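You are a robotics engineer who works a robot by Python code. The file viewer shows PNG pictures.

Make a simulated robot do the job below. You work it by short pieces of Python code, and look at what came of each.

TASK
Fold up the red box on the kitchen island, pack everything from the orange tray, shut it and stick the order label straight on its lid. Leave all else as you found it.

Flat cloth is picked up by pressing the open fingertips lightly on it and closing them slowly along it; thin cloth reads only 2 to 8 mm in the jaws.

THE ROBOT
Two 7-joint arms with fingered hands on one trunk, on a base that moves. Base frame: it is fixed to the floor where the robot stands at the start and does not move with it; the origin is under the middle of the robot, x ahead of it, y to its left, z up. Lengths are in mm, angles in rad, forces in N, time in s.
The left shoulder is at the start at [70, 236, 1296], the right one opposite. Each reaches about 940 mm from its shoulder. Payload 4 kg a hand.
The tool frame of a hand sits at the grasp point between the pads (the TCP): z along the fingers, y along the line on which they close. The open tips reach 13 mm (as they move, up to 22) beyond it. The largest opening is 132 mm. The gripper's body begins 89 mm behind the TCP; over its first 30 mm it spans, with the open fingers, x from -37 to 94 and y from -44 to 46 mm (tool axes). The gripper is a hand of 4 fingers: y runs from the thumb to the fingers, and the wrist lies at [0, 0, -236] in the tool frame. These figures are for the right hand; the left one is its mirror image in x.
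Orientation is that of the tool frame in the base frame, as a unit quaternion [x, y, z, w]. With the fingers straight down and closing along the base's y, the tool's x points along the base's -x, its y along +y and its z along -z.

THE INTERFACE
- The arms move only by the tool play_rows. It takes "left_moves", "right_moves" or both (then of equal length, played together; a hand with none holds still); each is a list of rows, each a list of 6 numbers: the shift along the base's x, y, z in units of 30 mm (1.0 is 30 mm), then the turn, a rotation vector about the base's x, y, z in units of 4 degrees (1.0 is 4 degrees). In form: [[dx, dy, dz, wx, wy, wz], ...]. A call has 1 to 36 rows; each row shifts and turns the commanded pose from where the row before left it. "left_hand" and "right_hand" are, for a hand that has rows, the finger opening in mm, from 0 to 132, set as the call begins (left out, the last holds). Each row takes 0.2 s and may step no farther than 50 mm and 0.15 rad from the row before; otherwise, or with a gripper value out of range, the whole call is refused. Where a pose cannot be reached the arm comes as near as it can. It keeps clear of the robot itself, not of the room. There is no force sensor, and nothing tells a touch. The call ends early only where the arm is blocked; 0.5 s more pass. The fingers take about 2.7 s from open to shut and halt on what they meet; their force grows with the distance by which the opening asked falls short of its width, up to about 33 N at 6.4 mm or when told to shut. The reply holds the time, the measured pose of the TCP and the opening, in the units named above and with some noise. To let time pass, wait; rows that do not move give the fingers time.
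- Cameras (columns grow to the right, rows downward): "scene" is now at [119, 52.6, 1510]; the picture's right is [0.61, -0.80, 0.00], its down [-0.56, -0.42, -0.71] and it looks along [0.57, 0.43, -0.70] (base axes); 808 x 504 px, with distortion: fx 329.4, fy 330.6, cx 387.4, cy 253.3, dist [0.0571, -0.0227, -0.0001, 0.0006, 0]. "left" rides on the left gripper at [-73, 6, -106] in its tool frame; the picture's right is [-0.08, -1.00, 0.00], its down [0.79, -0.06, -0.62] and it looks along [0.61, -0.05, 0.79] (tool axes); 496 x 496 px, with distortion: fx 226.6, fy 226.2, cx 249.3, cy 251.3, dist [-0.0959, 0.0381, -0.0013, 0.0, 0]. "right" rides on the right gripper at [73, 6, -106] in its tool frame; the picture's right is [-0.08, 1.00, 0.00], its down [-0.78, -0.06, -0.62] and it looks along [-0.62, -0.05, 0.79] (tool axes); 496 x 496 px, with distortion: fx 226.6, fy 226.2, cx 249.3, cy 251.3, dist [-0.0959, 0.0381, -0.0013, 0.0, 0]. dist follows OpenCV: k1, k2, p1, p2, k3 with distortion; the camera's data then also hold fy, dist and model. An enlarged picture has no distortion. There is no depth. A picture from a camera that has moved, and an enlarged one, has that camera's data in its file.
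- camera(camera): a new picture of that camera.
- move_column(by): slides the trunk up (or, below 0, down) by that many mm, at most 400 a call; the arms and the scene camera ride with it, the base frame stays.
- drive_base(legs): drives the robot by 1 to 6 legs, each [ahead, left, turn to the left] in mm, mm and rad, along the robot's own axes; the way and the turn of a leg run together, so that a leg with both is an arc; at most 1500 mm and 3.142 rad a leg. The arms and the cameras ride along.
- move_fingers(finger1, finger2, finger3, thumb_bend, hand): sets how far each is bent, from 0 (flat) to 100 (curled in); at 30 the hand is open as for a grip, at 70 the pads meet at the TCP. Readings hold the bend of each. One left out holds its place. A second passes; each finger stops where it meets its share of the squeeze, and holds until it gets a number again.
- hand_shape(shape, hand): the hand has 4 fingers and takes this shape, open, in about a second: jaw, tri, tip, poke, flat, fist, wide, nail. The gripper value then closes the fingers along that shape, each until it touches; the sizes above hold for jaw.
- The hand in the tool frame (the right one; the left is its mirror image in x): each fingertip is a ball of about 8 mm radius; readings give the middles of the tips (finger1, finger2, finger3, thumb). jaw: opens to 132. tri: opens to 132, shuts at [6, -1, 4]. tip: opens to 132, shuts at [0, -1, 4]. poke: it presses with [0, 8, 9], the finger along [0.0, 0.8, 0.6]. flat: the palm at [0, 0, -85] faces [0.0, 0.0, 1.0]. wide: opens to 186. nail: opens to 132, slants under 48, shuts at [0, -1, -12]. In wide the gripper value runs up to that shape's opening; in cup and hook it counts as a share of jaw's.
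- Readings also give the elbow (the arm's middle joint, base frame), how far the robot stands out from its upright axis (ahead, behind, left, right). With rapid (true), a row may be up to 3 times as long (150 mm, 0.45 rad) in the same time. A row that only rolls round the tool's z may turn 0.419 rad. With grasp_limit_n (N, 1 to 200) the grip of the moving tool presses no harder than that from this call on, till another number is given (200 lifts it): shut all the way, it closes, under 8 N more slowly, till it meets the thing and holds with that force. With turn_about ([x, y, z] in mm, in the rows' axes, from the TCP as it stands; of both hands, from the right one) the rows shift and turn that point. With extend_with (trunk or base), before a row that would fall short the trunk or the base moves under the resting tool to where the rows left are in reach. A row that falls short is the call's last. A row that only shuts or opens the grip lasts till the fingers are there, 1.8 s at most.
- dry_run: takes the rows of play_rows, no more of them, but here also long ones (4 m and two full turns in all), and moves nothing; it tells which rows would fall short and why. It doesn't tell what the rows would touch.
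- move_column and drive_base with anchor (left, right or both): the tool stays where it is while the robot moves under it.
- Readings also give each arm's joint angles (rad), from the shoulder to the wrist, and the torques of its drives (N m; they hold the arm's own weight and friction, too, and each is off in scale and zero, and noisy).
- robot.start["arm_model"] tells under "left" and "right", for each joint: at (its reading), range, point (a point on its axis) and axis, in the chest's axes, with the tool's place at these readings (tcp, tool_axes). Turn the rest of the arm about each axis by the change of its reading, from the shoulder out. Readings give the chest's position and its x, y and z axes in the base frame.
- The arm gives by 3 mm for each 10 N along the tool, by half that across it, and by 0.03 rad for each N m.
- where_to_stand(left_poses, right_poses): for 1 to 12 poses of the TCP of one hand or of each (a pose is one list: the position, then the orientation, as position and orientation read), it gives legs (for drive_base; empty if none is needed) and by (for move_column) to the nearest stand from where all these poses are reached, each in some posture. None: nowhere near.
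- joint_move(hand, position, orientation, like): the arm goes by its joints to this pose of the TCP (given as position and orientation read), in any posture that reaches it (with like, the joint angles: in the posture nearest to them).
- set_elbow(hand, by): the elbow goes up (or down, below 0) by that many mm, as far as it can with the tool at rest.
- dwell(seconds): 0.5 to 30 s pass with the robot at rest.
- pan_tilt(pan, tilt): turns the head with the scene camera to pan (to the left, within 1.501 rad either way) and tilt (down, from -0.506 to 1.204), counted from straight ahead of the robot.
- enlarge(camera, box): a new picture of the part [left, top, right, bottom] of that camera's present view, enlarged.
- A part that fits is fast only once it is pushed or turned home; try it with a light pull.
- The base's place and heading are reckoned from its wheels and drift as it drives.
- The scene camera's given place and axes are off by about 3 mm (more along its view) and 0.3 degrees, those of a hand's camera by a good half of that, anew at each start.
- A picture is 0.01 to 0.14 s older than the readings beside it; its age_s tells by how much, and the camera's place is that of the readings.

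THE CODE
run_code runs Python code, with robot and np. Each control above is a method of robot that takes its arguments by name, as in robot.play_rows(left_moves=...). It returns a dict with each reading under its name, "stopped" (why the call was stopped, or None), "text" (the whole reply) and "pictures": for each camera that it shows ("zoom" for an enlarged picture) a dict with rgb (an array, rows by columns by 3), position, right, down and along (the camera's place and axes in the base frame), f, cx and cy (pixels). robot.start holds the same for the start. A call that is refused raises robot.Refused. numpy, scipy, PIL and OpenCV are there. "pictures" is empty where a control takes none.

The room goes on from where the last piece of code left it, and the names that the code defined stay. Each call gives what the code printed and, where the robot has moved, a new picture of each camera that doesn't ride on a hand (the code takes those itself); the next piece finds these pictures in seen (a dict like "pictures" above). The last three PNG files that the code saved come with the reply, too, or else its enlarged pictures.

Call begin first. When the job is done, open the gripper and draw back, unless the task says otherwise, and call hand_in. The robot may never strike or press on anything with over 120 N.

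Request:
begin()

```text
The code runs in /workdir/runs/start0.
time_s: 0.0
left_position: [359.6, 430.1, 1149.8]
left_orientation: [0.001, 1.0, -0.001, -0.001]
left_grip_width: 131.8
left_shape: jaw
left_bend: [30.0, 30.0, 30.0, 30.0]
left_fingertips: [[-22.9, 73.7, 4.7], [0.0, 74.4, 4.8], [22.7, 73.9, 5.4], [-0.8, -75.8, 4.3]]
left_joint angles: [0.108, 2.192, 0.045, 2.215, -1.29, 0.581, -2.435]
left_joint torques: [8.2, 13.72, 6.14, -4.25, -0.19, -0.1, -0.04]
left_elbow: [79.1, 517.9, 1504.2]
right_position: [405.2, 70.3, 1114.5]
right_orientation: [0.001, 1.0, -0.001, -0.001]
right_grip_width: 132.0
right_shape: jaw
right_bend: [30.0, 30.0, 30.0, 30.0]
right_fingertips: [[23.3, 73.6, 5.5], [0.5, 74.9, 4.6], [-23.1, 73.7, 4.7], [0.2, -75.1, 4.5]]
right_joint angles: [2.283, 0.009, -1.892, 1.864, -1.052, 0.59, 1.895]
right_joint torques: [16.36, 5.54, 7.07, -4.9, 0.09, 0.03, 0.0]
right_elbow: [338.2, -209.8, 1514.4]
trunk travel left (down, up): [-775.0, 165.0]
robot x, y, heading: [2.9, 0.4, -0.003]
stands out: [460.0, 288.0, 605.0, 299.0]
chest position: [2.3, 2.9, 1296.2]
chest axes: [[1.0, 0.0, -0.0025], [0.0, 1.0, -0.0019], [0.0025, 0.0019, 1.0]]
head pan, tilt: [0.651, 0.773]
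at 0 s; pictures: scene
```

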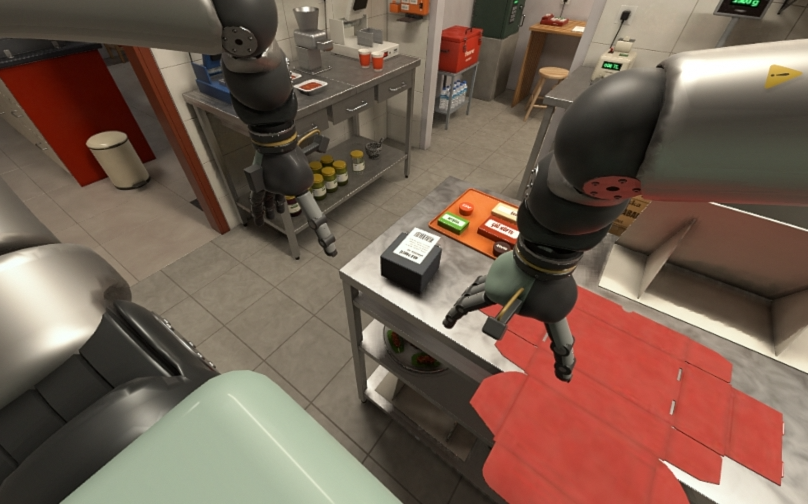

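```python
import json
print({k:v for k,v in robot.start.items() if k not in('pictures',)})
print([x for x in dir(robot) if not x.startswith('_')])
from PIL import Image
for c in ['left','right']:
    r=robot.camera(camera=c)
    p=r['pictures'][c]
    print({k:v for k,v in p.items() if k!='rgb'})
    Image.fromarray(p['rgb']).save(c+'.png')
```

```text
{'stopped': None, 'text': 'time_s: 0.0\nleft_position: [359.6, 430.1, 1149.8]\nleft_orientation: [0.001, 1.0, -0.001, -0.001]\nleft_grip_width: 131.8\nleft_shape: jaw\nleft_bend: [30.0, 30.0, 30.0, 30.0]\nleft_fingertips: [[-22.9, 73.7, 4.7], [0.0, 74.4, 4.8], [22.7, 73.9, 5.4], [-0.8, -75.8, 4.3]]\nleft_joint angles: [0.108, 2.192, 0.045, 2.215, -1.29, 0.581, -2.435]\nleft_joint torques: [8.2, 13.72, 6.14, -4.25, -0.19, -0.1, -0.04]\nleft_elbow: [79.1, 517.9, 1504.2]\nright_position: [405.2, 70.3, 1114.5]\nright_orientation: [0.001, 1.0, -0.001, -0.001]\nright_grip_width: 132.0\nright_shape: jaw\nright_bend: [30.0, 30.0, 30.0, 30.0]\nright_fingertips: [[23.3, 73.6, 5.5], [0.5, 74.9, 4.6], [-23.1, 73.7, 4.7], [0.2, -75.1, 4.5]]\nright_joint angles: [2.283, 0.009, -1.892, 1.864, -1.052, 0.59, 1.895]\nright_joint torques: [16.36, 5.54, 7.07, -4.9, 0.09, 0.03, 0.0]\nright_elbow: [338.2, -209.8, 1514.4]\ntrunk travel left (down, up): [-775.0, 165.0]\nrobot x, y, heading: [2.9, 0.4, -0.003]\nstands out: [460.0, 288.0, 605.0, 299.0]\nchest position: [2.3, 2.9, 1296.2]\nchest axes: [[1.0, 0.0, -0.0025], [0.0, 1.0, -0.0019], [0.0025, 0.0019, 1.0]]\nhead pan, tilt: [0.651, 0.773]', 'time_s': 0.0, 'left_position': [359.6, 430.1, 1149.8], 'left_orientation': [0.001, 1.0, -0.001, -0.001], 'left_grip_width': 131.8, 'left_shape': 'jaw', 'left_bend': [30.0, 30.0, 30.0, 30.0], 'left_fingertips': [[-22.9, 73.7, 4.7], [0.0, 74.4, 4.8], [22.7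, 73.9, 5.4], [-0.8, -75.8, 4.3]], 'left_joint angles': [0.108, 2.192, 0.045, 2.215, -1.29, 0.581, -2.435], 'left_joint torques': [8.2, 13.72, 6.14, -4.25, -0.19, -0.1, -0.04], 'left_elbow': [79.1, 517.9, 1504.2], 'right_position': [405.2, 70.3, 1114.5], 'right_orientation': [0.001, 1.0, -0.001, -0.001], 'right_grip_width': 132.0, 'right_shape': 'jaw', 'right_bend': [30.0, 30.0, 30.0, 30.0], 'right_fingertips': [[23.3, 73.6, 5.5], [0.5, 74.9, 4.6], [-23.1, 73.7, 4.7], [0.2, -75.1, 4.5]], 'right_joint angles': [2.283, 0.009, -1.892, 1.864, -1.052, 0.59, 1.895], 'right_joint torques': [16.36, 5.54, 7.07, -4.9, 0.09, 0.03, 0.0], 'right_elbow': [338.2, -209.8, 1514.4], 'trunk travel left (down, up)': [-775.0, 165.0], 'robot x, y, heading': [2.9, 0.4, -0.003], 'stands out': [460.0, 288.0, 605.0, 299.0], 'chest position': [2.3, 2.9, 1296.2], 'chest axes': [[1.0, 0.0, -0.0025], [0.0, 1.0, -0.0019], [0.0025, 0.0019, 1.0]], 'head pan, tilt': [0.651, 0.773], 'arm_model': {'left': {'at': [0.10891, 2.19283, 0.04625, 2.21447, -1.28962, 0.58172, -2.43386], 'range': [[-1.15192, 2.96706], [-0.40143, 2.56563], [-2.56563, 2.56563], [0.03491, 2.51327], [-1.46608, 1.46608], [-2.00713, 2.00713], [-3.00197, 3.00197]], 'point': [[66.7, 159.8, 0.8], [66.7, 233.1, 0.9], [60.0, 317.6, 61.4], [75.2, 514.1, 207.2], [324.6, 391.4, 160.2], [353.0, 424.4, 94.9], [353.2, 424.5, 39.9]], 'axis': [[0.0, -1.0, -0.0019], [0.9938, -0.0002, 0.1113], [0.0648, -0.8116, -0.5806], [0.1362, 0.5835, -0.8006], [-0.5414, -0.6329, -0.5535], [-0.7593, 0.6508, -0.0014], [-0.0041, -0.0027, 1.0]], 'slides': [False, False, False, False, False, False, False], 'tcp': [354.0, 425.0, -141.5], 'tool_axes': [[-1.0, 0.0009, -0.0041], [0.0009, 1.0, 0.0027], [0.0041, 0.0027, -1.0]]}, 'right': {'at': [2.28254, 0.00942, -1.89141, 1.86419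, -1.05208, 0.5901, 1.89595], 'range': [[-1.15192, 2.96706], [-0.40143, 2.56563], [-2.56563, 2.56563], [0.03491, 2.51327], [-1.46608, 1.46608], [-2.00713, 2.00713], [-3.00197, 3.00197]], 'point': [[66.7, -164.7, 0.1], [66.7, -238.0, 0.0], [145.4, -239.1, 68.3], [335.8, -211.8, 220.3], [356.4, 52.0, 123.0], [398.1, 66.0, 58.0], [398.3, 66.2, 3.0]], 'axis': [[0.0, -1.0, -0.0019], [0.6551, 0.0014, -0.7556], [0.7555, -0.0106, 0.655], [-0.6195, 0.3138, 0.7196], [0.7849, 0.2645, 0.5603], [-0.3197, 0.9475, 0.0006], [0.0042, 0.002, -1.0]], 'slides': [False, False, False, False, False, False, False], 'tcp': [399.1, 66.5, -178.4], 'tool_axes': [[-1.0, -0.0003, -0.0042], [-0.0003, 1.0, 0.002], [0.0042, 0.002, -1.0]]}}}
['Refused', 'start']
{'position': array([ 434.3,  435.9, 1254.6]), 'right': array([ 7.670e-02, -9.971e-01, -3.000e-04]), 'down': array([-0.7836, -0.0605,  0.6183]), 'along': array([-0.6164, -0.0472, -0.786 ]), 'f': 226.6, 'cx': 249.3, 'cy': 251.3, 'fy': 226.2, 'dist': array([-0.0959,  0.0381, -0.0013,  0.    ,  0.    ]), 'model': 'radial', 'age_s': 0.023}
{'position': array([ 331.3,   78.6, 1222.4]), 'right': array([ 0.0775,  0.997 , -0.0025]), 'down': array([ 0.7853, -0.0594,  0.6163]), 'along': array([ 0.6142, -0.0497, -0.7876]), 'f': 226.6, 'cx': 249.3, 'cy': 251.3, 'fy': 226.2, 'dist': array([-0.0959,  0.0381, -0.0013,  0.    ,  0.    ]), 'model': 'radial', 'age_s': 0.023}
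at 0 s; pictures: left.png, right.png
```

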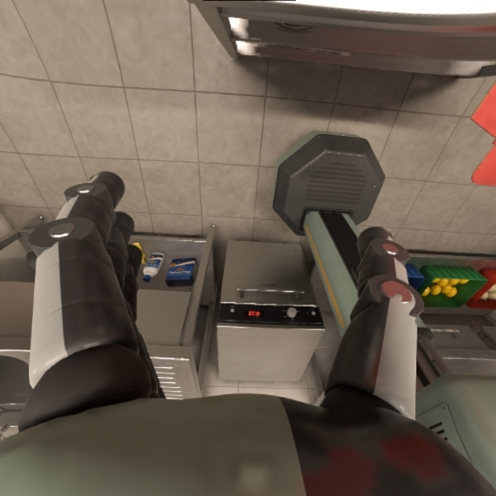

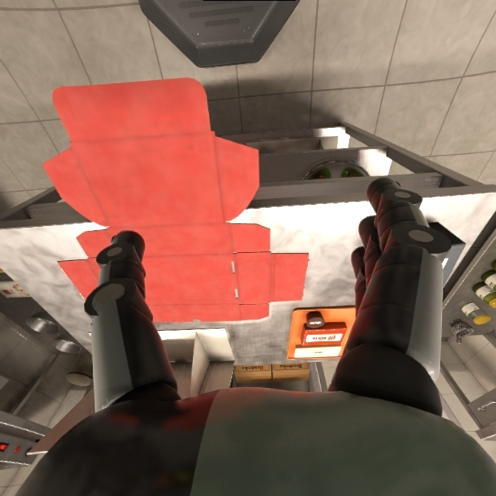

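```python
import time, cv2
from scipy.spatial.transform import Rotation as R
np.set_printoptions(precision=3,suppress=True,linewidth=150)
def save(p,name,scale=1):
    im=Image.fromarray(p['rgb'])
    if scale!=1: im=im.resize((int(im.width*scale),int(im.height*scale)),Image.LANCZOS)
    im.save(name+'.png')
def cam(c,name=None,scale=1):
    p=robot.camera(camera=c)['pictures'][c]
    if name: save(p,name,scale)
    return p
def zoom(c,box,name=None):
    r=robot.enlarge(camera=c,box=[int(b) for b in box])
    p=r['pictures']['zoom']
    if name: save(p,name)
    return p
def Kd(p):
    K=np.array([[p['f'],0,p['cx']],[0,p.get('fy',p['f']),p['cy']],[0,0,1.]])
    d=np.array(p.get('dist',np.zeros(5)),float)
    return K,d
def ray(p,uv):
    K,d=Kd(p)
    x=cv2.undistortPointsIter(np.array([[uv]],float),K,d,None,None,(3,50,1e-9))[0,0]
    v=x[0]*np.array(p['right'])+x[1]*np.array(p['down'])+np.array(p['along'])
    return np.array(p['position'],float),v/np.linalg.norm(v)
def onz(p,uv,z):
    o,v=ray(p,uv); return o+v*(z-o[2])/v[2]
def proj(p,X):
    K,d=Kd(p)
    X=np.atleast_2d(np.array(X,float))-np.array(p['position'])
    C=X@np.array([p['right'],p['down'],p['along']]).T
    uv,_=cv2.projectPoints(C,np.zeros(3),np.zeros(3),K,d)
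    return uv[:,0,:]
def tri(obs):
    A=np.zeros((3,3));b=np.zeros(3);rs=[]
    for p,uv in obs:
        o,v=ray(p,uv);M=np.eye(3)-np.outer(v,v);A+=M;b+=M@o;rs.append((o,M))
    X=np.linalg.solve(A,b)
    return X,[round(float(np.linalg.norm(M@(X-o))),1) for o,M in rs]
r=robot.pan_tilt(pan=0.0,tilt=0.9)
print(r['text'])
s0=cam('scene')
print({k:v for k,v in s0.items() if k!='rgb'})
```

```text
time_s: 1.4
left_position: [359.3, 430.1, 1149.7]
left_orientation: [0.0, 1.0, -0.001, -0.001]
left_grip_width: 131.8
left_shape: jaw
left_bend: [30.0, 30.0, 30.0, 30.0]
left_fingertips: [[-22.9, 73.7, 4.7], [0.0, 74.4, 4.8], [22.7, 73.9, 5.4], [-0.8, -75.8, 4.3]]
left_joint angles: [0.11, 2.192, 0.045, 2.215, -1.29, 0.583, -2.435]
left_joint torques: [7.86, 13.73, 6.65, -3.85, -0.24, -0.07, -0.01]
left_elbow: [76.1, 516.9, 1500.5]
right_position: [404.9, 70.4, 1114.8]
right_orientation: [0.001, 1.0, -0.001, -0.001]
right_grip_width: 132.0
right_shape: jaw
right_bend: [30.0, 30.0, 30.0, 30.0]
right_fingertips: [[23.3, 73.6, 5.5], [0.5, 74.9, 4.6], [-23.1, 73.7, 4.7], [0.2, -75.1, 4.5]]
right_joint angles: [2.283, 0.009, -1.89, 1.864, -1.052, 0.592, 1.895]
right_joint torques: [15.57, 5.76, 6.93, -4.84, 0.01, 0.02, -0.03]
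right_elbow: [338.2, -209.8, 1514.4]
trunk travel left (down, up): [-775.0, 165.0]
robot x, y, heading: [2.9, 0.4, -0.003]
stands out: [460.0, 288.0, 605.0, 298.0]
chest position: [2.3, 2.9, 1296.2]
chest axes: [[1.0, 0.0, -0.0026], [0.0, 1.0, -0.0019], [0.0026, 0.0019, 1.0]]
head pan, tilt: [0.0, 0.901]
{'position': array([ 129.4,    2.8, 1500. ]), 'right': array([-0.   , -1.   ,  0.002]), 'down': array([-0.785, -0.001, -0.619]), 'along': array([ 0.619, -0.002, -0.785]), 'f': 329.4, 'cx': 387.4, 'cy': 253.3, 'fy': 330.6, 'dist': array([ 0.057, -0.023, -0.   ,  0.001,  0.   ]), 'model': 'radial', 'age_s': 0.032}
at 1 s; pictures: scene
```

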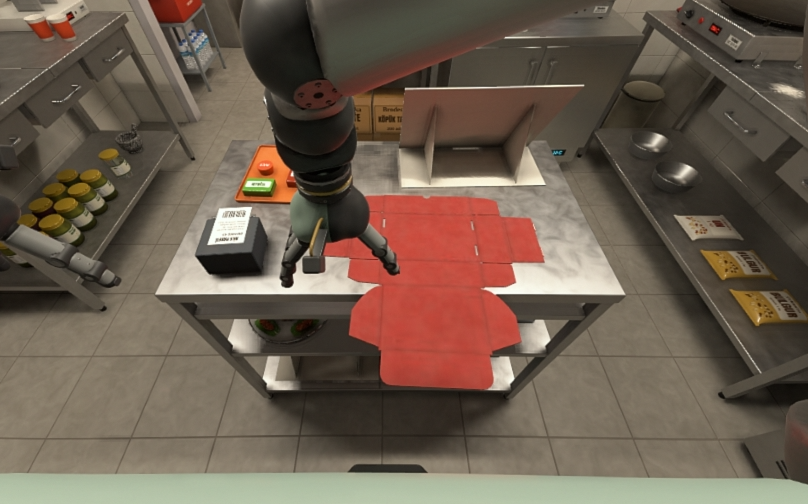

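```python
last={}
def upd(r):
    last.update(r); return r
upd(r)
def pose(h):
    return np.array(last[h+'_position'],float), R.from_quat(last[h+'_orientation'])
def st(r=None):
    r=r or last
    s='t=%.1f stopped=%s\n'%(r['time_s'],r['stopped'])
    for h in('left','right'):
        M=R.from_quat(r[h+'_orientation']).as_matrix()
        s+=' %s p=%s y=%s z=%s w=%s %s\n'%(h,r[h+'_position'],M[:,1].round(2),M[:,2].round(2),r[h+'_grip_width'],r[h+'_shape'])
    print(s,end='')
rows=[[0,-500/30/14,50/30/14,0,0,0]]*14
print(robot.dry_run(right_moves=rows)['text'])
r=upd(robot.play_rows(right_moves=rows)); print(r['text']); print(r['pictures'].keys())
s0=cam('scene')
z=zoom('scene',[300,170,570,400],'z1')
z2=zoom('scene',[380,70,600,200],'z2')
z3=zoom('scene',[180,130,370,290],'z3')
```

```text
right hand would fall short: row 13, 14 (row 13: joint 3, 5 at its end (1 is at the shoulder); short by 20.0 mm and 0.0 rad; another posture of the arm reaches the last pose; with extend_with the robot looks for a place from which the rows are in reach)
right fingertips at the last pose, as now bent (base frame): [[380.0, -356.0, 1161.0], [403.0, -356.0, 1161.0], [426.0, -356.0, 1161.0], [404.0, -505.0, 1162.0]]
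time_s: 4.6
left_position: [360.6, 428.1, 1150.3]
left_orientation: [0.0, 1.0, -0.001, -0.001]
left_grip_width: 131.8
left_shape: jaw
left_bend: [30.0, 30.0, 30.0, 30.0]
left_fingertips: [[-22.9, 73.7, 4.7], [0.0, 74.4, 4.8], [22.7, 73.9, 5.4], [-0.8, -75.8, 4.3]]
left_joint angles: [0.105, 2.19, 0.044, 2.21, -1.288, 0.581, -2.438]
left_joint torques: [8.73, 14.1, 5.9, -3.31, -0.3, 0.0, -0.02]
left_elbow: [78.7, 516.5, 1503.3]
right_position: [404.2, -374.7, 1158.6]
right_orientation: [0.001, 1.0, -0.001, -0.001]
right_grip_width: 132.0
right_shape: jaw
right_bend: [30.0, 30.0, 30.0, 30.0]
right_fingertips: [[23.3, 73.6, 5.5], [0.5, 74.9, 4.6], [-23.1, 73.7, 4.7], [0.2, -75.1, 4.5]]
right_joint angles: [2.833, 1.037, -2.548, 2.136, -1.471, 0.546, 0.833]
right_joint torques: [11.04, -10.79, 8.1, -3.91, -0.08, -0.01, 0.01]
right_elbow: [151.4, -528.2, 1472.1]
right hand out of reach, approached as far as the arm can: row 13 (row 13: joint 3, 5 at its end (1 is at the shoulder); short by 20.0 mm and 0.0 rad)
right joints allow a turn about the tool's z of: [2.094, -3.84]
trunk travel left (down, up): [-775.0, 165.0]
robot x, y, heading: [2.9, 0.4, -0.003]
stands out: [461.0, 288.0, 603.0, 609.0]
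chest position: [4.1, 0.3, 1296.7]
chest axes: [[1.0, 0.0, -0.0024], [0.0, 1.0, -0.0004], [0.0024, 0.0004, 1.0]]
head pan, tilt: [0.0, 0.901]
dict_keys([])
at 5 s; pictures: scene, z1.png, z2.png, z3.png
```

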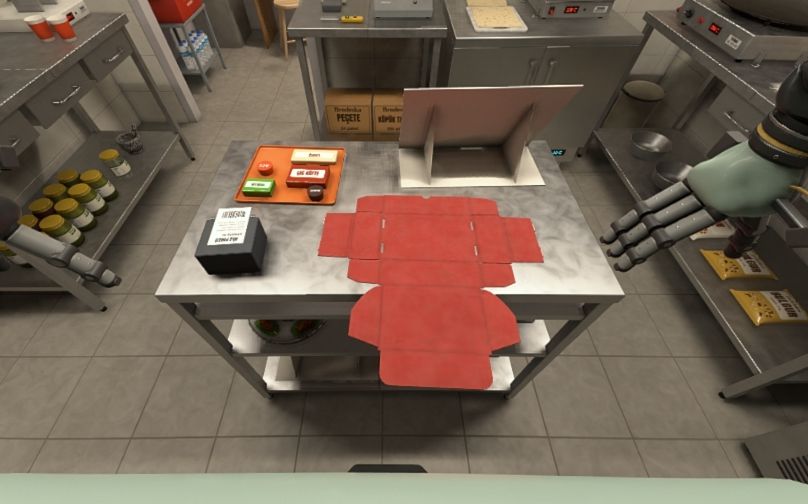

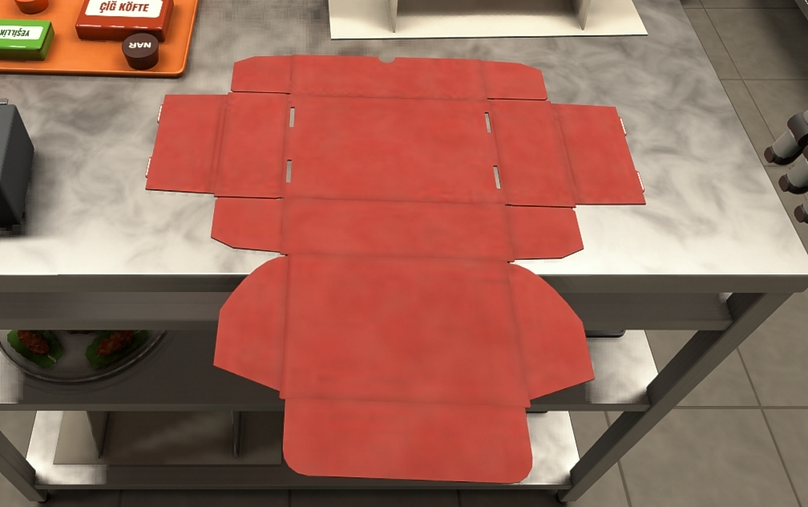

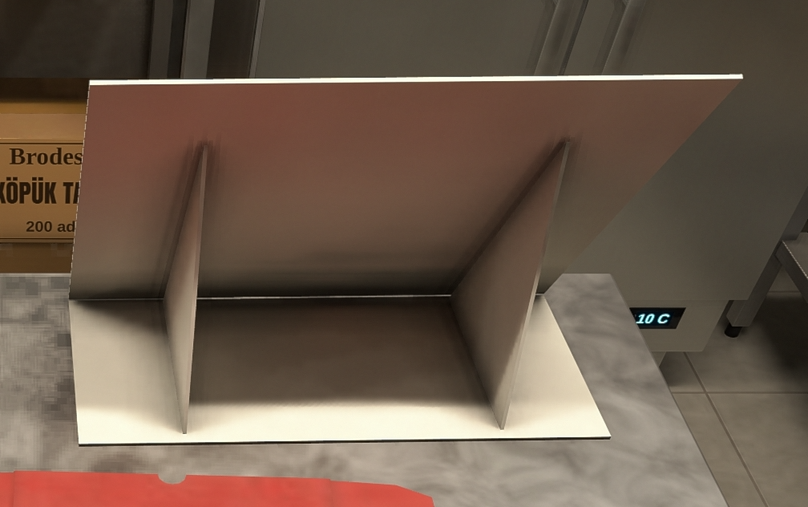

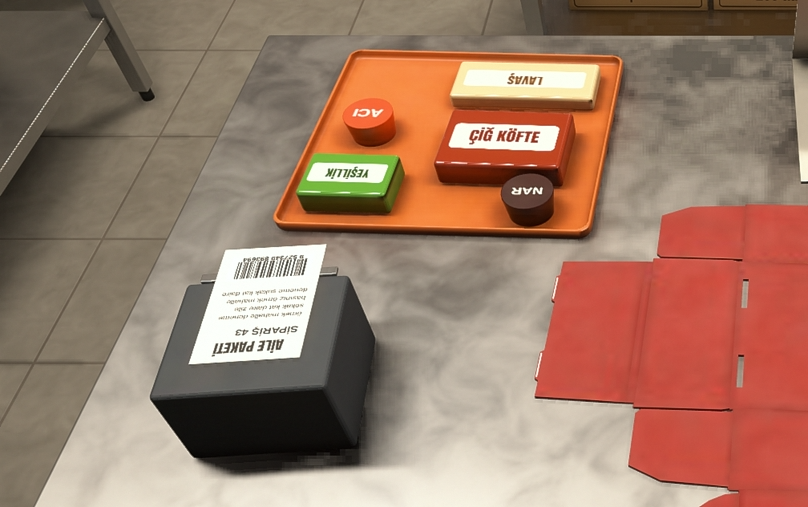

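```python
A_z=z; A_z2=z2; A_z3=z3; A_s=s0
pR=cam('right','r1',2)
print({k:v for k,v in pR.items() if k!='rgb'})
print({k:v for k,v in z.items() if k!='rgb'})
za=zoom('scene',[310,185,440,300],'za')
zb=zoom('scene',[430,185,560,300],'zb')
```

```text
{'position': array([ 330.6, -366.8, 1267.4]), 'right': array([ 0.076,  0.997, -0.002]), 'down': array([ 0.786, -0.059,  0.615]), 'along': array([ 0.613, -0.048, -0.788]), 'f': 226.6, 'cx': 249.3, 'cy': 251.3, 'fy': 226.2, 'dist': array([-0.096,  0.038, -0.001,  0.   ,  0.   ]), 'model': 'radial', 'age_s': 0.052}
{'position': array([ 129.2,    0.6, 1500.7]), 'right': array([-0.001, -1.   ,  0.   ]), 'down': array([-0.785,  0.   , -0.619]), 'along': array([ 0.619, -0.001, -0.785]), 'f': 734.7, 'cx': 300.6, 'cy': 184.0, 'age_s': 0.036}
at 5 s; pictures: r1.png, za.png, zb.png
```

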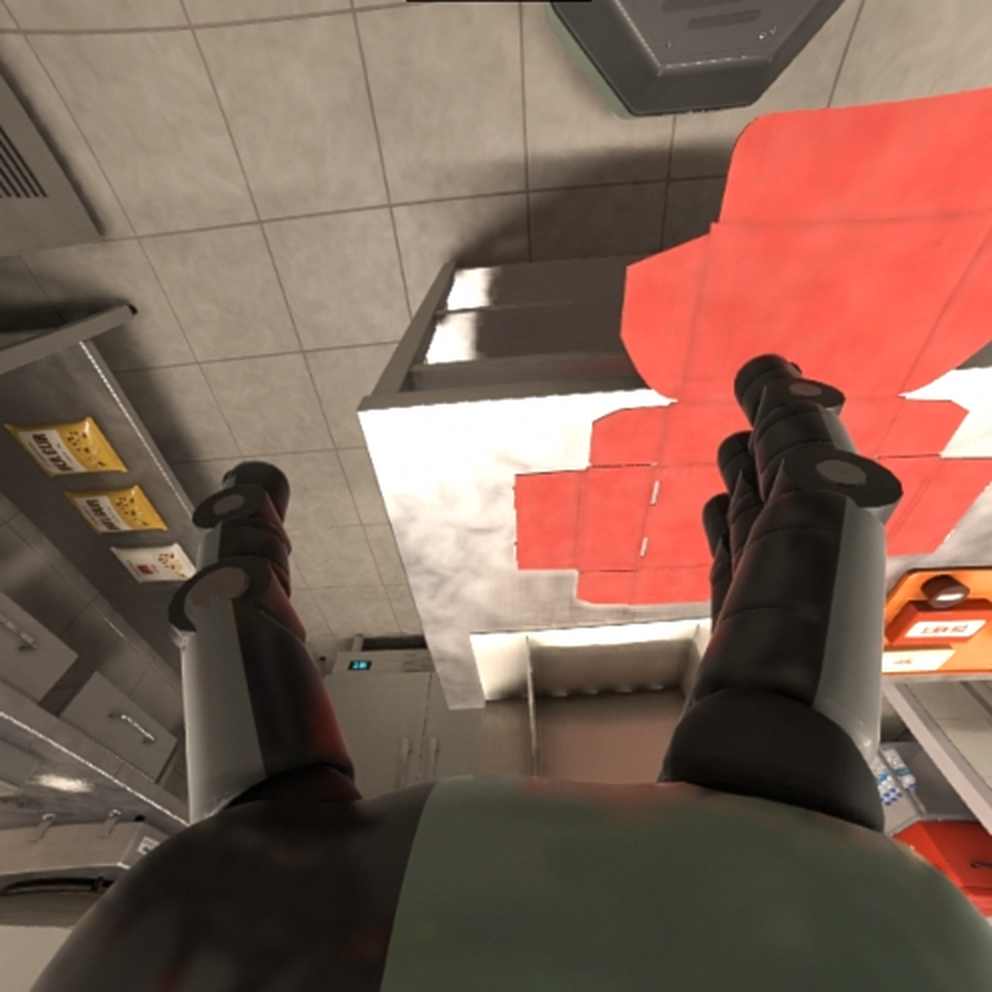

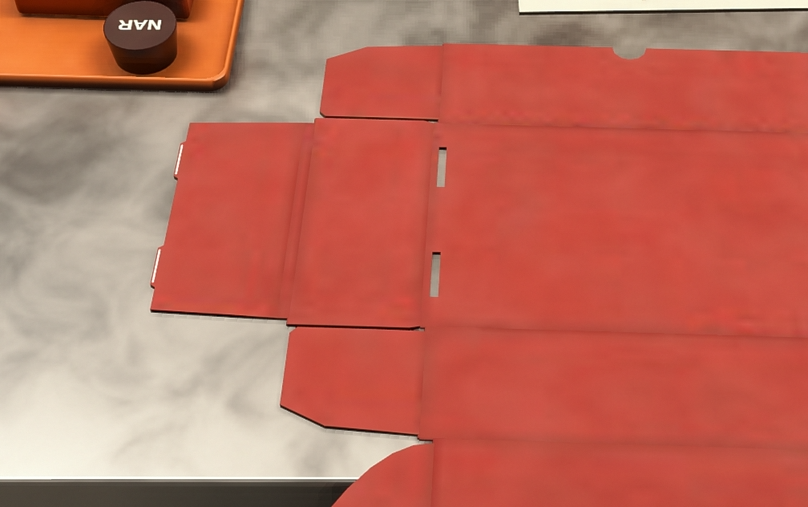

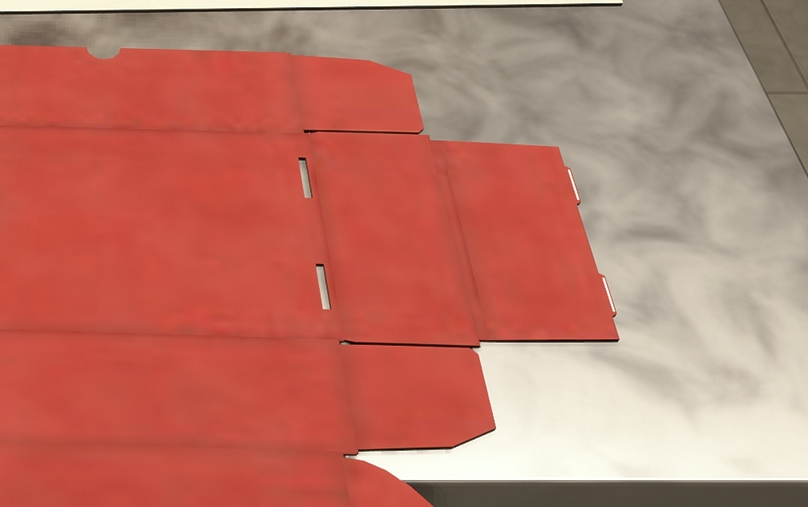

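```python
h=lambda u,v:((u+.5)/2-.5,(v+.5)/2-.5)
for o in [[(pR,h(360,410)),(A_s,(624,295))],[(pR,h(515,475)),(zb,(618,339))],[(pR,h(518,569)),(zb,(558,147))],[(pR,h(655,492)),(zb,(323,287))],[(pR,h(644,547)),(zb,(305,178))],[(pR,h(711,224)),(A_z,(526,404))],[(pR,h(627,268)),(A_z,(594,378))],[(pR,h(470,633)),(A_z2,(611,437))]]:
    print(tri(o))
```

```text
(array([ 517.979, -519.926,  861.908]), [1.2, 1.2])
(array([ 604.079, -371.328,  866.856]), [1.1, 1.1])
(array([ 744.561, -375.048,  870.786]), [0.9, 0.9])
(array([ 639.111, -217.245,  867.026]), [0.3, 0.3])
(array([ 720.921, -219.892,  868.744]), [0.7, 0.7])
(array([ 380.991, -202.349,  861.092]), [1.4, 1.4])
(array([ 407.421, -268.215,  862.575]), [1.1, 1.1])
(array([ 871.72 , -450.516,  872.522]), [0.2, 0.2])
at 5 s; pictures: none, as the robot has not moved
```

```python
from PIL import ImageDraw
def rect(p,z,x0,x1,y0,y1,s=2,name=None,grid=50):
    # image: up=+x, left=+y
    H=int((x1-x0)*s);W=int((y1-y0)*s)
    xs=x1-(np.arange(H)+.5)/s; ys=y1-(np.arange(W)+.5)/s
    X=np.stack([np.repeat(xs,W),np.tile(ys,H),np.full(H*W,z)],1)
    K,d=Kd(p)
    C=(X-np.array(p['position']))@np.array([p['right'],p['down'],p['along']]).T
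    a=C[:,0]/C[:,2];b=C[:,1]/C[:,2];r2=a*a+b*b
    k=1+d[0]*r2+d[1]*r2*r2+d[4]*r2**3
    u=K[0,0]*(a*k+2*d[2]*a*b+d[3]*(r2+2*a*a))+K[0,2]; v=K[1,1]*(b*k+d[2]*(r2+2*b*b)+2*d[3]*a*b)+K[1,2]
    u[C[:,2]<=0]=-1
    im=cv2.remap(p['rgb'],u.reshape(H,W).astype('f4'),v.reshape(H,W).astype('f4'),cv2.INTER_CUBIC)
    im=Image.fromarray(im);dr=ImageDraw.Draw(im)
    if grid:
        for x in range(int(np.ceil(x0/grid))*grid,int(x1)+1,grid):
            for y in range(int(np.ceil(y0/grid))*grid,int(y1)+1,grid):
                cu,cv=(y1-y)*s,(x1-x)*s
                dr.line([cu-3,cv,cu+3,cv],fill=(0,255,255));dr.line([cu,cv-3,cu,cv+3],fill=(0,255,255))
            dr.text((2,(x1-x)*s-10),str(x),fill=(255,255,0))
        for y in range(int(np.ceil(y0/grid))*grid,int(y1)+1,grid): dr.text(((y1-y)*s+2,2),str(y),fill=(255,255,0))
    if name: im.save(name+'.png')
    return im
rect(A_z,867,280,880,-420,220,1.6,'top1')
rect(A_s,865,250,1150,-600,600,1,'top0',100)
for n,p,uv in [('LN inner',za,(151,310)),('LF inner',za,(190,123)),('L roll N',za,(287,325)),('L roll F',za,(315,119)),('base LN',za,(424,329)),('base LF',za,(438,122)),('front L top',za,(443,44)),('earLF',za,(321,114)),('earLF2',za,(327,59)),('earLN',za,(281,406)),('earLN2',za,(290,328)),('back L top',za,(433,440)),
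  ('RN inner',zb,(618,339)),('RF inner',zb,(558,147)),('R roll N',zb,(479,346)),('R roll F',zb,(429,136)),('base RN',zb,(341,341)),('base RF',zb,(305,131)),('front R top',zb,(291,53)),('earRF',zb,(423,130)),('earRN',zb,(495,428)),('back R top',zb,(346,455)),
  ('slot',zb,(302,158)),('slot',zb,(308,197)),('slot',zb,(320,265)),('slot',zb,(327,309)),('slot',za,(443,148)),('slot',za,(441,186)),('slot',za,(437,253)),('slot',za,(434,296)),
  ('lid L',A_z,(280,398)),('lid R',A_z,(531,405)),('dustL',A_z,(214,365)),('dustR',A_z,(594,378)),('tuck',A_z,(400,478))]:
    print(n,onz(p,uv,867).round(1))
```

```text
LN inner [622.5 169.5 867. ]
LF inner [767.6 164.5 867. ]
L roll N [612.1  93.8 867. ]
L roll F [771.   88.2 867. ]
base LN [609.4  19.  867. ]
base LF [768.4  12.7 867. ]
front L top [839.1  10.  867. ]
earLF [775.4  84.7 867. ]
earLF2 [825.   83.8 867. ]
earLN [558.8  93.1 867. ]
earLN2 [610.1  92.1 867. ]
back L top [537.7  13.3 867. ]
RN inner [ 602.6 -371.   867. ]
RF inner [ 747.  -376.8  867. ]
R roll N [ 597.9 -294.6  867. ]
R roll F [ 756.3 -301.   867. ]
base RN [ 601.3 -220.7  867. ]
base RF [ 760.6 -226.5  867. ]
front R top [ 830.3 -228.6  867. ]
earRF [ 761.4 -298.5  867. ]
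earRN [ 545.2 -290.6  867. ]
back R top [ 528.8 -210.7  867. ]
slot [ 737.9 -221.1  867. ]
slot [ 706.4 -219.6  867. ]
slot [ 654.7 -218.2  867. ]
slot [ 623.2 -216.8  867. ]
slot [746.3   9.5 867. ]
slot [715.2  10.5 867. ]
slot [663.5  12.4 867. ]
slot [632.3  13.8 867. ]
lid L [385.6  18.6 867. ]
lid R [ 379.1 -204.4  867. ]
dustL [417.1  79.9 867. ]
dustR [ 404.4 -266.6  867. ]
tuck [316.4 -82.7 867. ]
at 5 s; pictures: top1.png, top0.png
```

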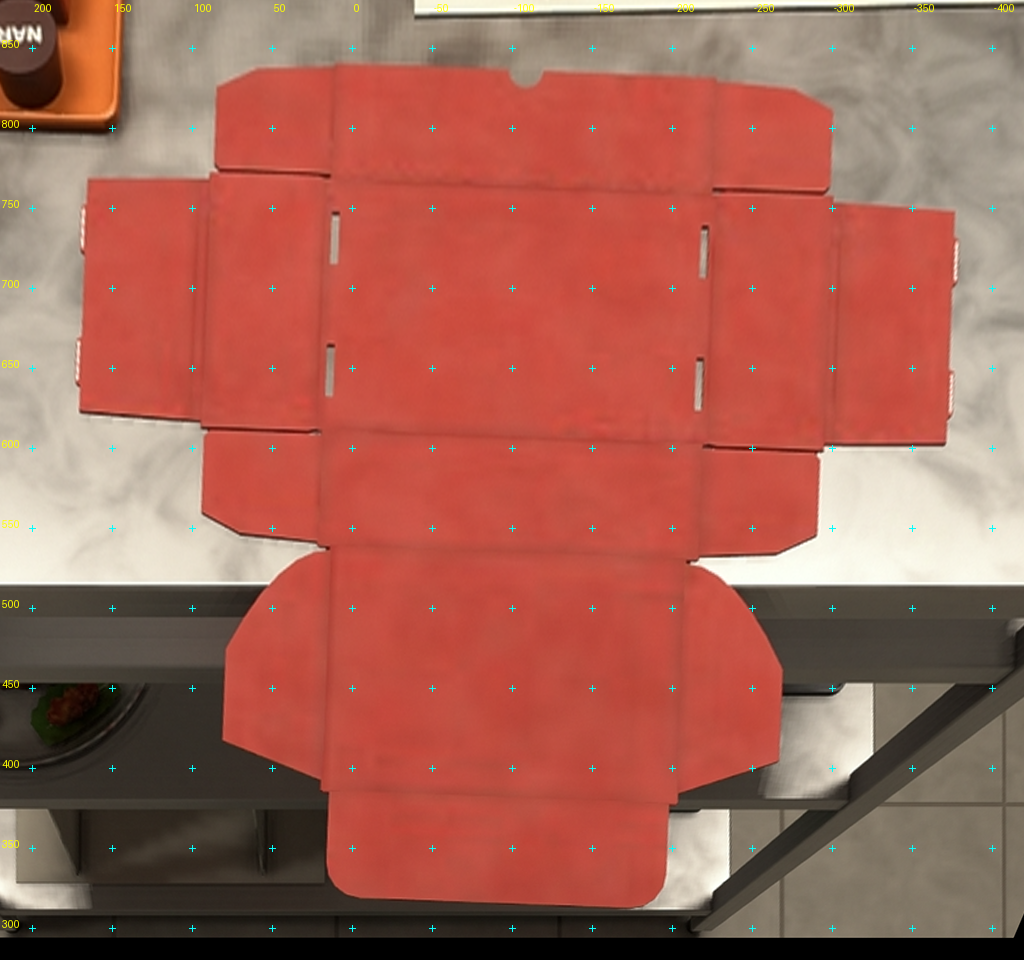

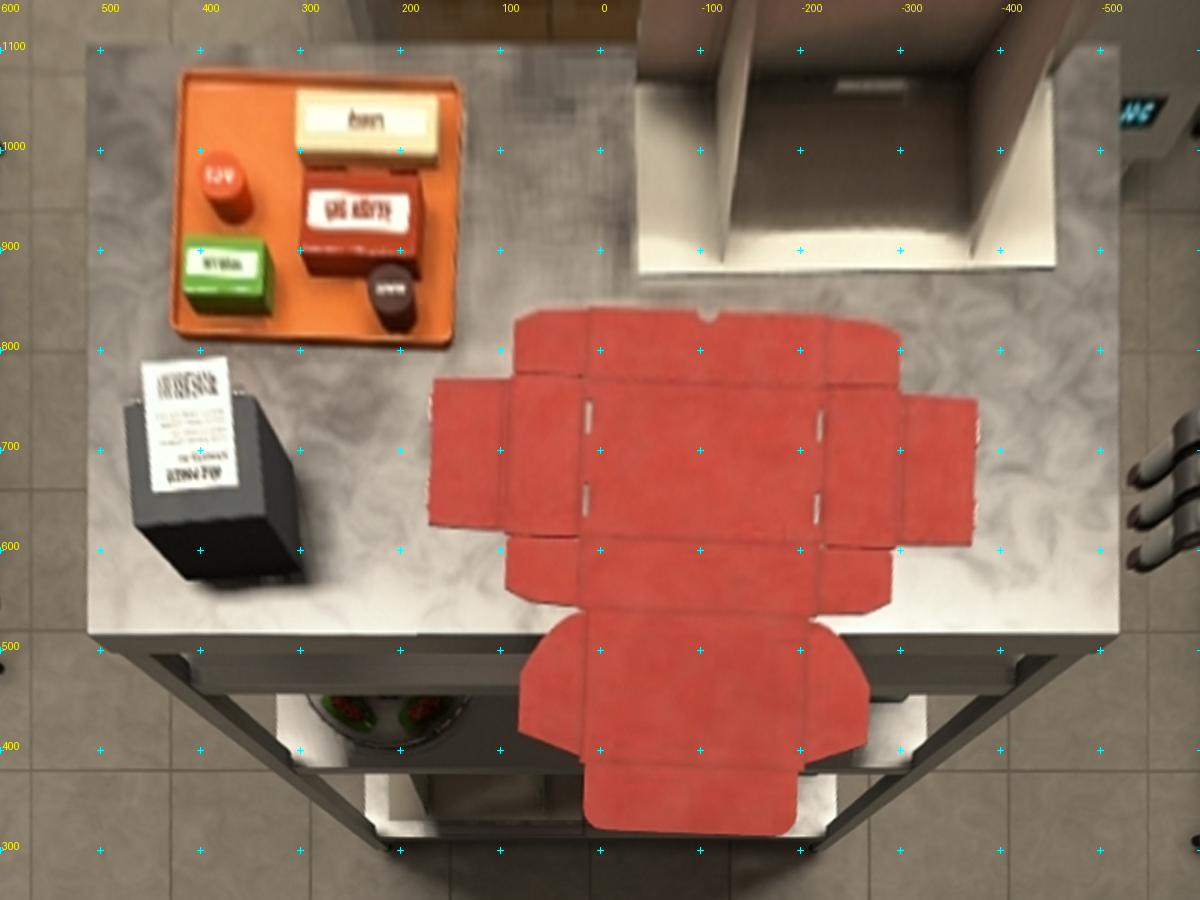

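```python
AM=robot.start['arm_model']
def fk_chest(h,q,full=False):
    m=AM[h];Rm=np.eye(3);t=np.zeros(3);pts=[];axs=[]
    for i in range(7):
        a=np.array(m['axis'][i]);a=a/np.linalg.norm(a);p=np.array(m['point'][i])
        pts.append(Rm@p+t);axs.append(Rm@a)
        Ri=R.from_rotvec(a*(q[i]-m['at'][i])).as_matrix()
        t=Rm@(p-Ri@p)+t;Rm=Rm@Ri
    P=Rm@np.array(m['tcp'])+t;T=Rm@np.array(m['tool_axes']).T
    return (P,T,np.array(pts),np.array(axs)) if full else (P,T)
def chest():
    return np.array(last['chest position']),np.array(last['chest axes']).T
def fk(h,q):
    c,C=chest();P,T=fk_chest(h,q);return c+C@P,C@T
for h_ in('left','right'): print(fk(h_,last[h_+'_joint angles']),last[h_+'_position'])
for h_ in ('right',):
    P,T,pts,axs=fk_chest(h_,np.zeros(7),True);print(P,T,pts,axs,sep='\n')
tab=[]
for b in [0,10,20,30,40,50,60]:
    r=upd(robot.move_fingers(finger1=b,finger2=b,finger3=b,thumb_bend=b,hand='right'))
    print(b,r['right_bend'],r['right_fingertips'],r['right_grip_width'])
for b in [70,80,90,100]:
    r=upd(robot.move_fingers(finger1=b,finger2=b,finger3=b,thumb_bend=0,hand='right'))
    print(b,r['right_bend'],r['right_fingertips'],r['right_grip_width'])
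for b in [70,80,90,100]:
    r=upd(robot.move_fingers(finger1=0,finger2=0,finger3=0,thumb_bend=b,hand='right'))
    print(b,r['right_bend'],r['right_fingertips'],r['right_grip_width'])
r=upd(robot.hand_shape(shape='jaw',hand='right'));print(r['text'])
```

```text
(array([ 358.422,  425.737, 1152.74 ]), array([[-1.   ,  0.001,  0.   ],
       [ 0.001,  1.   , -0.002],
       [-0.   , -0.002, -1.   ]])) [360.6, 428.1, 1150.3]
(array([ 402.482, -376.755, 1160.541]), array([[-1.   , -0.   ,  0.001],
       [-0.   ,  1.   ,  0.001],
       [-0.001,  0.001, -1.   ]])) [404.2, -374.7, 1158.6]
[  69.203 -236.186 -942.457]
[[ 0.     1.     0.003]
 [ 1.    -0.     0.002]
 [ 0.002  0.003 -1.   ]]
[[  66.7   -164.7      0.1  ]
 [  66.73  -238.      -0.065]
 [  67.046 -237.79  -104.275]
 [  99.132 -237.311 -347.321]
 [  68.442 -236.768 -627.571]
 [  68.634 -236.513 -706.055]
 [  68.782 -236.501 -761.056]]
[[ 0.    -1.    -0.002]
 [-1.    -0.    -0.003]
 [ 0.003  0.002 -1.   ]
 [ 0.    -1.    -0.002]
 [-1.     0.    -0.003]
 [-0.    -1.    -0.002]
 [ 0.003  0.002 -1.   ]]
0 [0.0, 0.0, 0.0, 1.0] [[23.0, 104.1, -12.7], [-0.4, 104.1, -12.9], [-23.1, 103.7, -13.4], [-0.8, -93.6, -8.2]] 184.2
10 [10.0, 10.0, 10.0, 9.0] [[22.9, 93.7, -5.3], [0.0, 94.5, -6.3], [-23.0, 93.8, -6.6], [-0.4, -90.7, -5.3]] 171.0
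20 [20.0, 20.0, 20.0, 19.0] [[22.9, 84.7, -0.4], [-0.5, 84.7, 0.4], [-22.7, 85.8, 0.1], [0.6, -86.7, -2.8]] 157.3
30 [30.0, 30.0, 30.0, 29.0] [[22.6, 73.8, 5.1], [-0.2, 73.8, 5.7], [-22.9, 74.1, 4.9], [0.2, -74.9, 4.3]] 136.3
40 [40.0, 40.0, 40.0, 38.0] [[22.8, 57.6, 4.6], [-0.5, 58.6, 4.9], [-22.7, 58.0, 5.0], [-0.1, -60.1, 4.5]] 105.1
50 [50.0, 50.0, 50.0, 50.0] [[23.4, 41.2, 4.9], [0.4, 41.0, 4.8], [-22.7, 40.5, 4.9], [-0.1, -42.9, 4.5]] 72.2
60 [60.0, 60.0, 60.0, 60.0] [[23.7, 24.9, 5.6], [0.5, 25.8, 5.3], [-23.2, 25.0, 4.9], [-0.4, -26.9, 4.4]] 41.3
70 [70.0, 70.0, 70.0, 35.0] [[23.0, 7.8, 4.3], [-0.4, 8.5, 5.2], [-22.8, 8.4, 5.4], [-0.3, -82.8, -2.4]] 78.9
80 [80.0, 80.0, 80.0, 31.0] [[23.7, -7.9, -7.7], [0.0, -7.7, -7.7], [-23.0, -7.5, -7.9], [0.2, -97.7, -10.9]] 78.0
90 [90.0, 90.0, 90.0, 22.0] [[23.5, -17.9, -25.9], [-0.1, -17.5, -26.1], [-23.2, -17.9, -25.7], [-1.0, -97.3, -9.3]] 68.5
100 [100.0, 100.0, 100.0, 0.0] [[22.8, -21.4, -44.1], [0.3, -20.7, -44.2], [-23.1, -21.0, -44.4], [0.2, -95.2, -7.9]] 69.8
70 [68.0, 68.0, 68.0, 70.0] [[23.5, 17.2, -5.3], [0.2, 17.0, -4.8], [-23.6, 16.5, -5.3], [-0.1, -33.4, 13.2]] 43.7
80 [27.0, 27.0, 27.0, 80.0] [[23.5, 77.6, -2.1], [0.2, 77.9, -1.7], [-23.4, 78.4, -1.7], [-0.3, 6.8, -7.4]] 59.6
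90 [1.0, 1.0, 1.0, 95.0] [[22.4, 102.9, -13.9], [-0.2, 103.0, -12.8], [-22.5, 102.6, -13.6], [0.0, 19.5, -27.1]] 72.2
100 [1.0, 1.0, 1.0, 100.0] [[22.4, 102.9, -13.9], [-0.2, 103.0, -12.8], [-22.5, 102.6, -13.6], [-0.3, 23.7, -43.8]] 72.9
time_s: 23.9
left_position: [359.2, 427.7, 1151.1]
left_orientation: [0.001, 1.0, -0.001, -0.001]
left_grip_width: 131.8
left_shape: jaw
left_bend: [30.0, 30.0, 30.0, 30.0]
left_fingertips: [[-22.9, 73.7, 4.7], [0.0, 74.4, 4.8], [22.7, 73.9, 5.4], [-0.8, -75.8, 4.3]]
left_joint angles: [0.106, 2.19, 0.044, 2.211, -1.288, 0.581, -2.438]
left_joint torques: [8.21, 14.09, 5.99, -4.03, -0.15, -0.08, -0.05]
left_elbow: [78.7, 516.5, 1503.3]
right_position: [404.2, -374.3, 1160.2]
right_orientation: [0.001, 1.0, -0.001, -0.001]
right_grip_width: 93.0
right_shape: jaw
right_bend: [39.0, 39.0, 39.0, 45.0]
right_fingertips: [[22.6, 59.1, 5.0], [-0.5, 58.8, 4.9], [-23.0, 58.8, 4.9], [-0.6, -55.0, 3.6]]
right_joint angles: [2.833, 1.035, -2.546, 2.138, -1.471, 0.548, 0.834]
right_joint torques: [10.88, -10.41, 7.81, -4.31, 0.0, 0.09, 0.02]
right_elbow: [151.8, -526.1, 1473.4]
trunk travel left (down, up): [-775.0, 165.0]
robot x, y, heading: [2.9, 0.4, -0.003]
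stands out: [460.0, 288.0, 602.0, 609.0]
chest position: [3.7, -0.1, 1296.7]
chest axes: [[1.0, 0.0, -0.0021], [0.0, 1.0, -0.0001], [0.0021, 0.0001, 1.0]]
head pan, tilt: [0.0, 0.901]
at 24 s; pictures: scene
```

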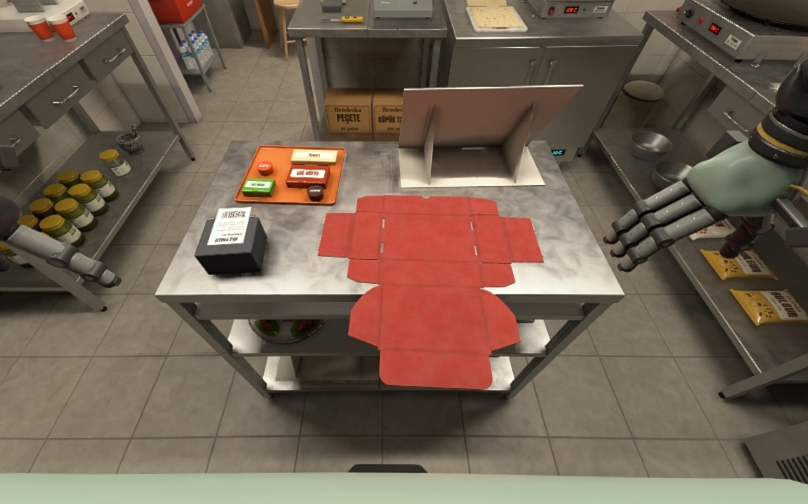

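```python
def frame(z,y):
    z=np.array(z,float);z/=np.linalg.norm(z);y=np.array(y,float);y=y-z*(y@z);y/=np.linalg.norm(y)
    return R.from_matrix(np.stack([np.cross(y,z),y,z],1))
def ik(h,P,Rt,q0,ch=None,it=120,margin=0.03,center=0.0):
    c,C=ch if ch is not None else chest()
    Pc=C.T@(np.array(P,float)-c);Tc=C.T@Rt.as_matrix()
    rg=np.array(AM[h]['range']);lo=rg[:,0]+margin;hi=rg[:,1]-margin
    q=np.clip(np.array(q0,float),lo,hi)
    for k in range(it):
        p,T,pts,axs=fk_chest(h,q,True)
        e=np.r_[(Pc-p)/300,R.from_matrix(Tc@T.T).as_rotvec()]
        if np.linalg.norm(e)<1e-4: break
        J=np.vstack([np.cross(axs,p-pts).T/300,axs.T])
        W=np.ones(7)
        for _ in range(3):
            Jw=J*W
            dq=W*(Jw.T@np.linalg.solve(Jw@Jw.T+1e-3*np.eye(6),e))
            bad=((q>=hi-1e-6)&(dq>0))|((q<=lo+1e-6)&(dq<0))
            if not bad.any():break
            W[bad]=0
        n=np.abs(dq).max()
        if n>0.3:dq*=0.3/n
        q=np.clip(q+dq,lo,hi)
    return q,np.linalg.norm(e[:3])*300,np.linalg.norm(e[3:])
def ikall(h,P,Rt,ch=None,n=14,seed=0):
    rg=np.array(AM[h]['range']);rs=np.random.RandomState(seed);out=[]
    c,C=ch if ch is not None else chest()
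    for i in range(n):
        q0=last[h+'_joint angles'] if i==0 else rg[:,0]+(0.15+0.7*rs.rand(7))*(rg[:,1]-rg[:,0])
        q,ep,er=ik(h,P,Rt,q0,ch,it=60)
        if ep<1 and er<0.01:
            mg=np.minimum(q-rg[:,0],rg[:,1]-q).min()
            el=c+C@fk_chest(h,q,True)[2][3]
            out.append((mg,q,el))
    out.sort(key=lambda a:-a[0]);return out
cmd={}
def sync(h=None):
    for k in ([h] if h else ['left','right']): cmd[k]=pose(k)
sync()
def mkrows(p0,R0,wps,step,rstep):
    pl=[];
    p,Rr=p0,R0
    for P,Q in wps:
        P=np.array(P,float);rv=(Q*Rr.inv()).as_rotvec()
        n=max(1,int(np.ceil(max(np.linalg.norm(P-p)/step,np.linalg.norm(rv)/rstep)-1e-9)))
        for i in range(1,n+1): pl.append((p+(P-p)*i/n,R.from_rotvec(rv*i/n)*Rr))
        p,Rr=P,Q
    return pl
def torows(p0,R0,pl):
    rows=[]
    for P,Q in pl:
        rows.append(list((P-p0)/30)+list(np.degrees((Q*R0.inv()).as_rotvec())/4));p0,R0=P,Q
    return [[float(x) for x in r] for r in rows]
def play(L=None,Rr=None,lw=None,rw=None,quiet=False,**kw):
    pls={'left':L,'right':Rr};pls={k:list(v) for k,v in pls.items() if v is not None}
    n=max(len(v) for v in pls.values())
    for k in pls: pls[k]+= [pls[k][-1]]*(n-len(pls[k]))
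    for i in range(0,n,36):
        a=dict(kw)
        for k,v in pls.items(): a[k+'_moves']=torows(*cmd[k],v[i:i+36])
        if i==0:
            if lw is not None:a['left_hand']=float(lw)
            if rw is not None:a['right_hand']=float(rw)
        r=upd(robot.play_rows(**a))
        for k,v in pls.items(): cmd[k]=v[i:i+36][-1]
        msgs=[l for l in r['text'].split('\n') if any(w in l for w in('reach','block','short','stopp','back'))]
        if r['stopped'] or msgs:
            print('!!',r['stopped'],msgs)
            for k in pls: sync(k)
            st();return False
    if not quiet:
        st()
        for k in pls:
            p,Q=pose(k);print('  ',k,'err',(p-cmd[k][0]).round(1),np.degrees((Q*cmd[k][1].inv()).as_rotvec()).round(1),'q',np.round(last[k+'_joint angles'],2))
    return True
def go(h,wps,w=None,step=30,rstep=0.12,hold=0,**kw):
    if not isinstance(wps,list): wps=[wps]
    wps=[(a,b) for a,b in wps]
    pl=mkrows(*cmd[h],wps,step,rstep);pl+=[pl[-1]]*hold
    return play(pl,None,lw=w,**kw) if h=='left' else play(None,pl,rw=w,**kw)
def rel(h,d,**kw): return go(h,(cmd[h][0]+np.array(d,float),cmd[h][1]),**kw)
def jm(h,P,Q,like=None):
    a=dict(hand=h,position=[float(x) for x in P],orientation=[float(x) for x in Q.as_quat()])
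    if like is not None:a['like']=[float(x) for x in like]
    r=upd(robot.joint_move(**a));cmd[h]=(np.array(P,float),Q)
    p,Qm=pose(h);st();print('  err',(p-cmd[h][0]).round(1),'q',np.round(last[h+'_joint angles'],2),'elbow',last[h+'_elbow'])
    if r['stopped'] or np.linalg.norm(p-cmd[h][0])>5: sync(h);print(r['text'])
def shape(h,s): return upd(robot.hand_shape(shape=s,hand=h))
def grip(h,w,n=1,**kw):
    pl=[cmd[h]]*n
    return play(pl,None,lw=w,**kw) if h=='left' else play(None,pl,rw=w,**kw)
Q=frame([0,1,0],[-0.785,0,-0.62])
for P in [(400,30,1170)]:
    for o in ikall('right',P,Q)[:5]:print(o)
Q2=frame([0,1,0],[0.785,0,0.62])
for o in ikall('right',P,Q2)[:5]:print(o)
```

```text
(np.float64(0.2677100593956707), array([ 0.328,  0.601, -0.308,  2.246, -0.963,  0.288, -1.241]), array([ 193.112, -426.138, 1029.64 ]))
(np.float64(0.25436586707429276), array([ 0.44 ,  0.8  , -0.542,  2.259, -0.685,  0.331, -1.186]), array([ 202.948, -475.592, 1078.187]))
(np.float64(0.25098391623315974), array([ 0.496,  0.859, -0.635,  2.262, -0.594,  0.342, -1.167]), array([ 207.513, -488.58 , 1096.267]))
(np.float64(0.24987859763449638), array([ 0.519,  0.88 , -0.672,  2.263, -0.561,  0.345, -1.16 ]), array([ 209.317, -492.859, 1103.023]))
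(np.float64(0.24469363394811294), array([ 0.694,  0.985, -0.923,  2.269, -0.367,  0.362, -1.118]), array([ 221.423, -513.261, 1144.468]))
(np.float64(0.27021814253095133), array([ 0.317,  0.567, -0.276,  2.243, -1.007,  0.28 ,  1.893]), array([ 192.246, -416.984, 1023.033]))
(np.float64(0.24547854756785403), array([ 1.743,  0.971, -2.258,  2.268,  0.391,  0.36 ,  2.194]), array([ 286.719, -511.155, 1313.564]))
(np.float64(0.24366929929051073), array([ 1.644,  1.011, -2.125,  2.27 ,  0.302,  0.366,  2.175]), array([ 278.188, -518.213, 1294.8  ]))
(np.float64(0.24126348585877988), array([ 1.023,  1.066, -1.346,  2.272, -0.118,  0.373,  2.08 ]), array([ 240.382, -527.171, 1200.682]))
(np.float64(0.22006044539442393), array([ 0.28 ,  0.38 , -0.117,  2.227, -1.246,  0.228,  1.854]), array([ 190.107, -362.824,  993.608]))
at 24 s; pictures: none, as the robot has not moved
```

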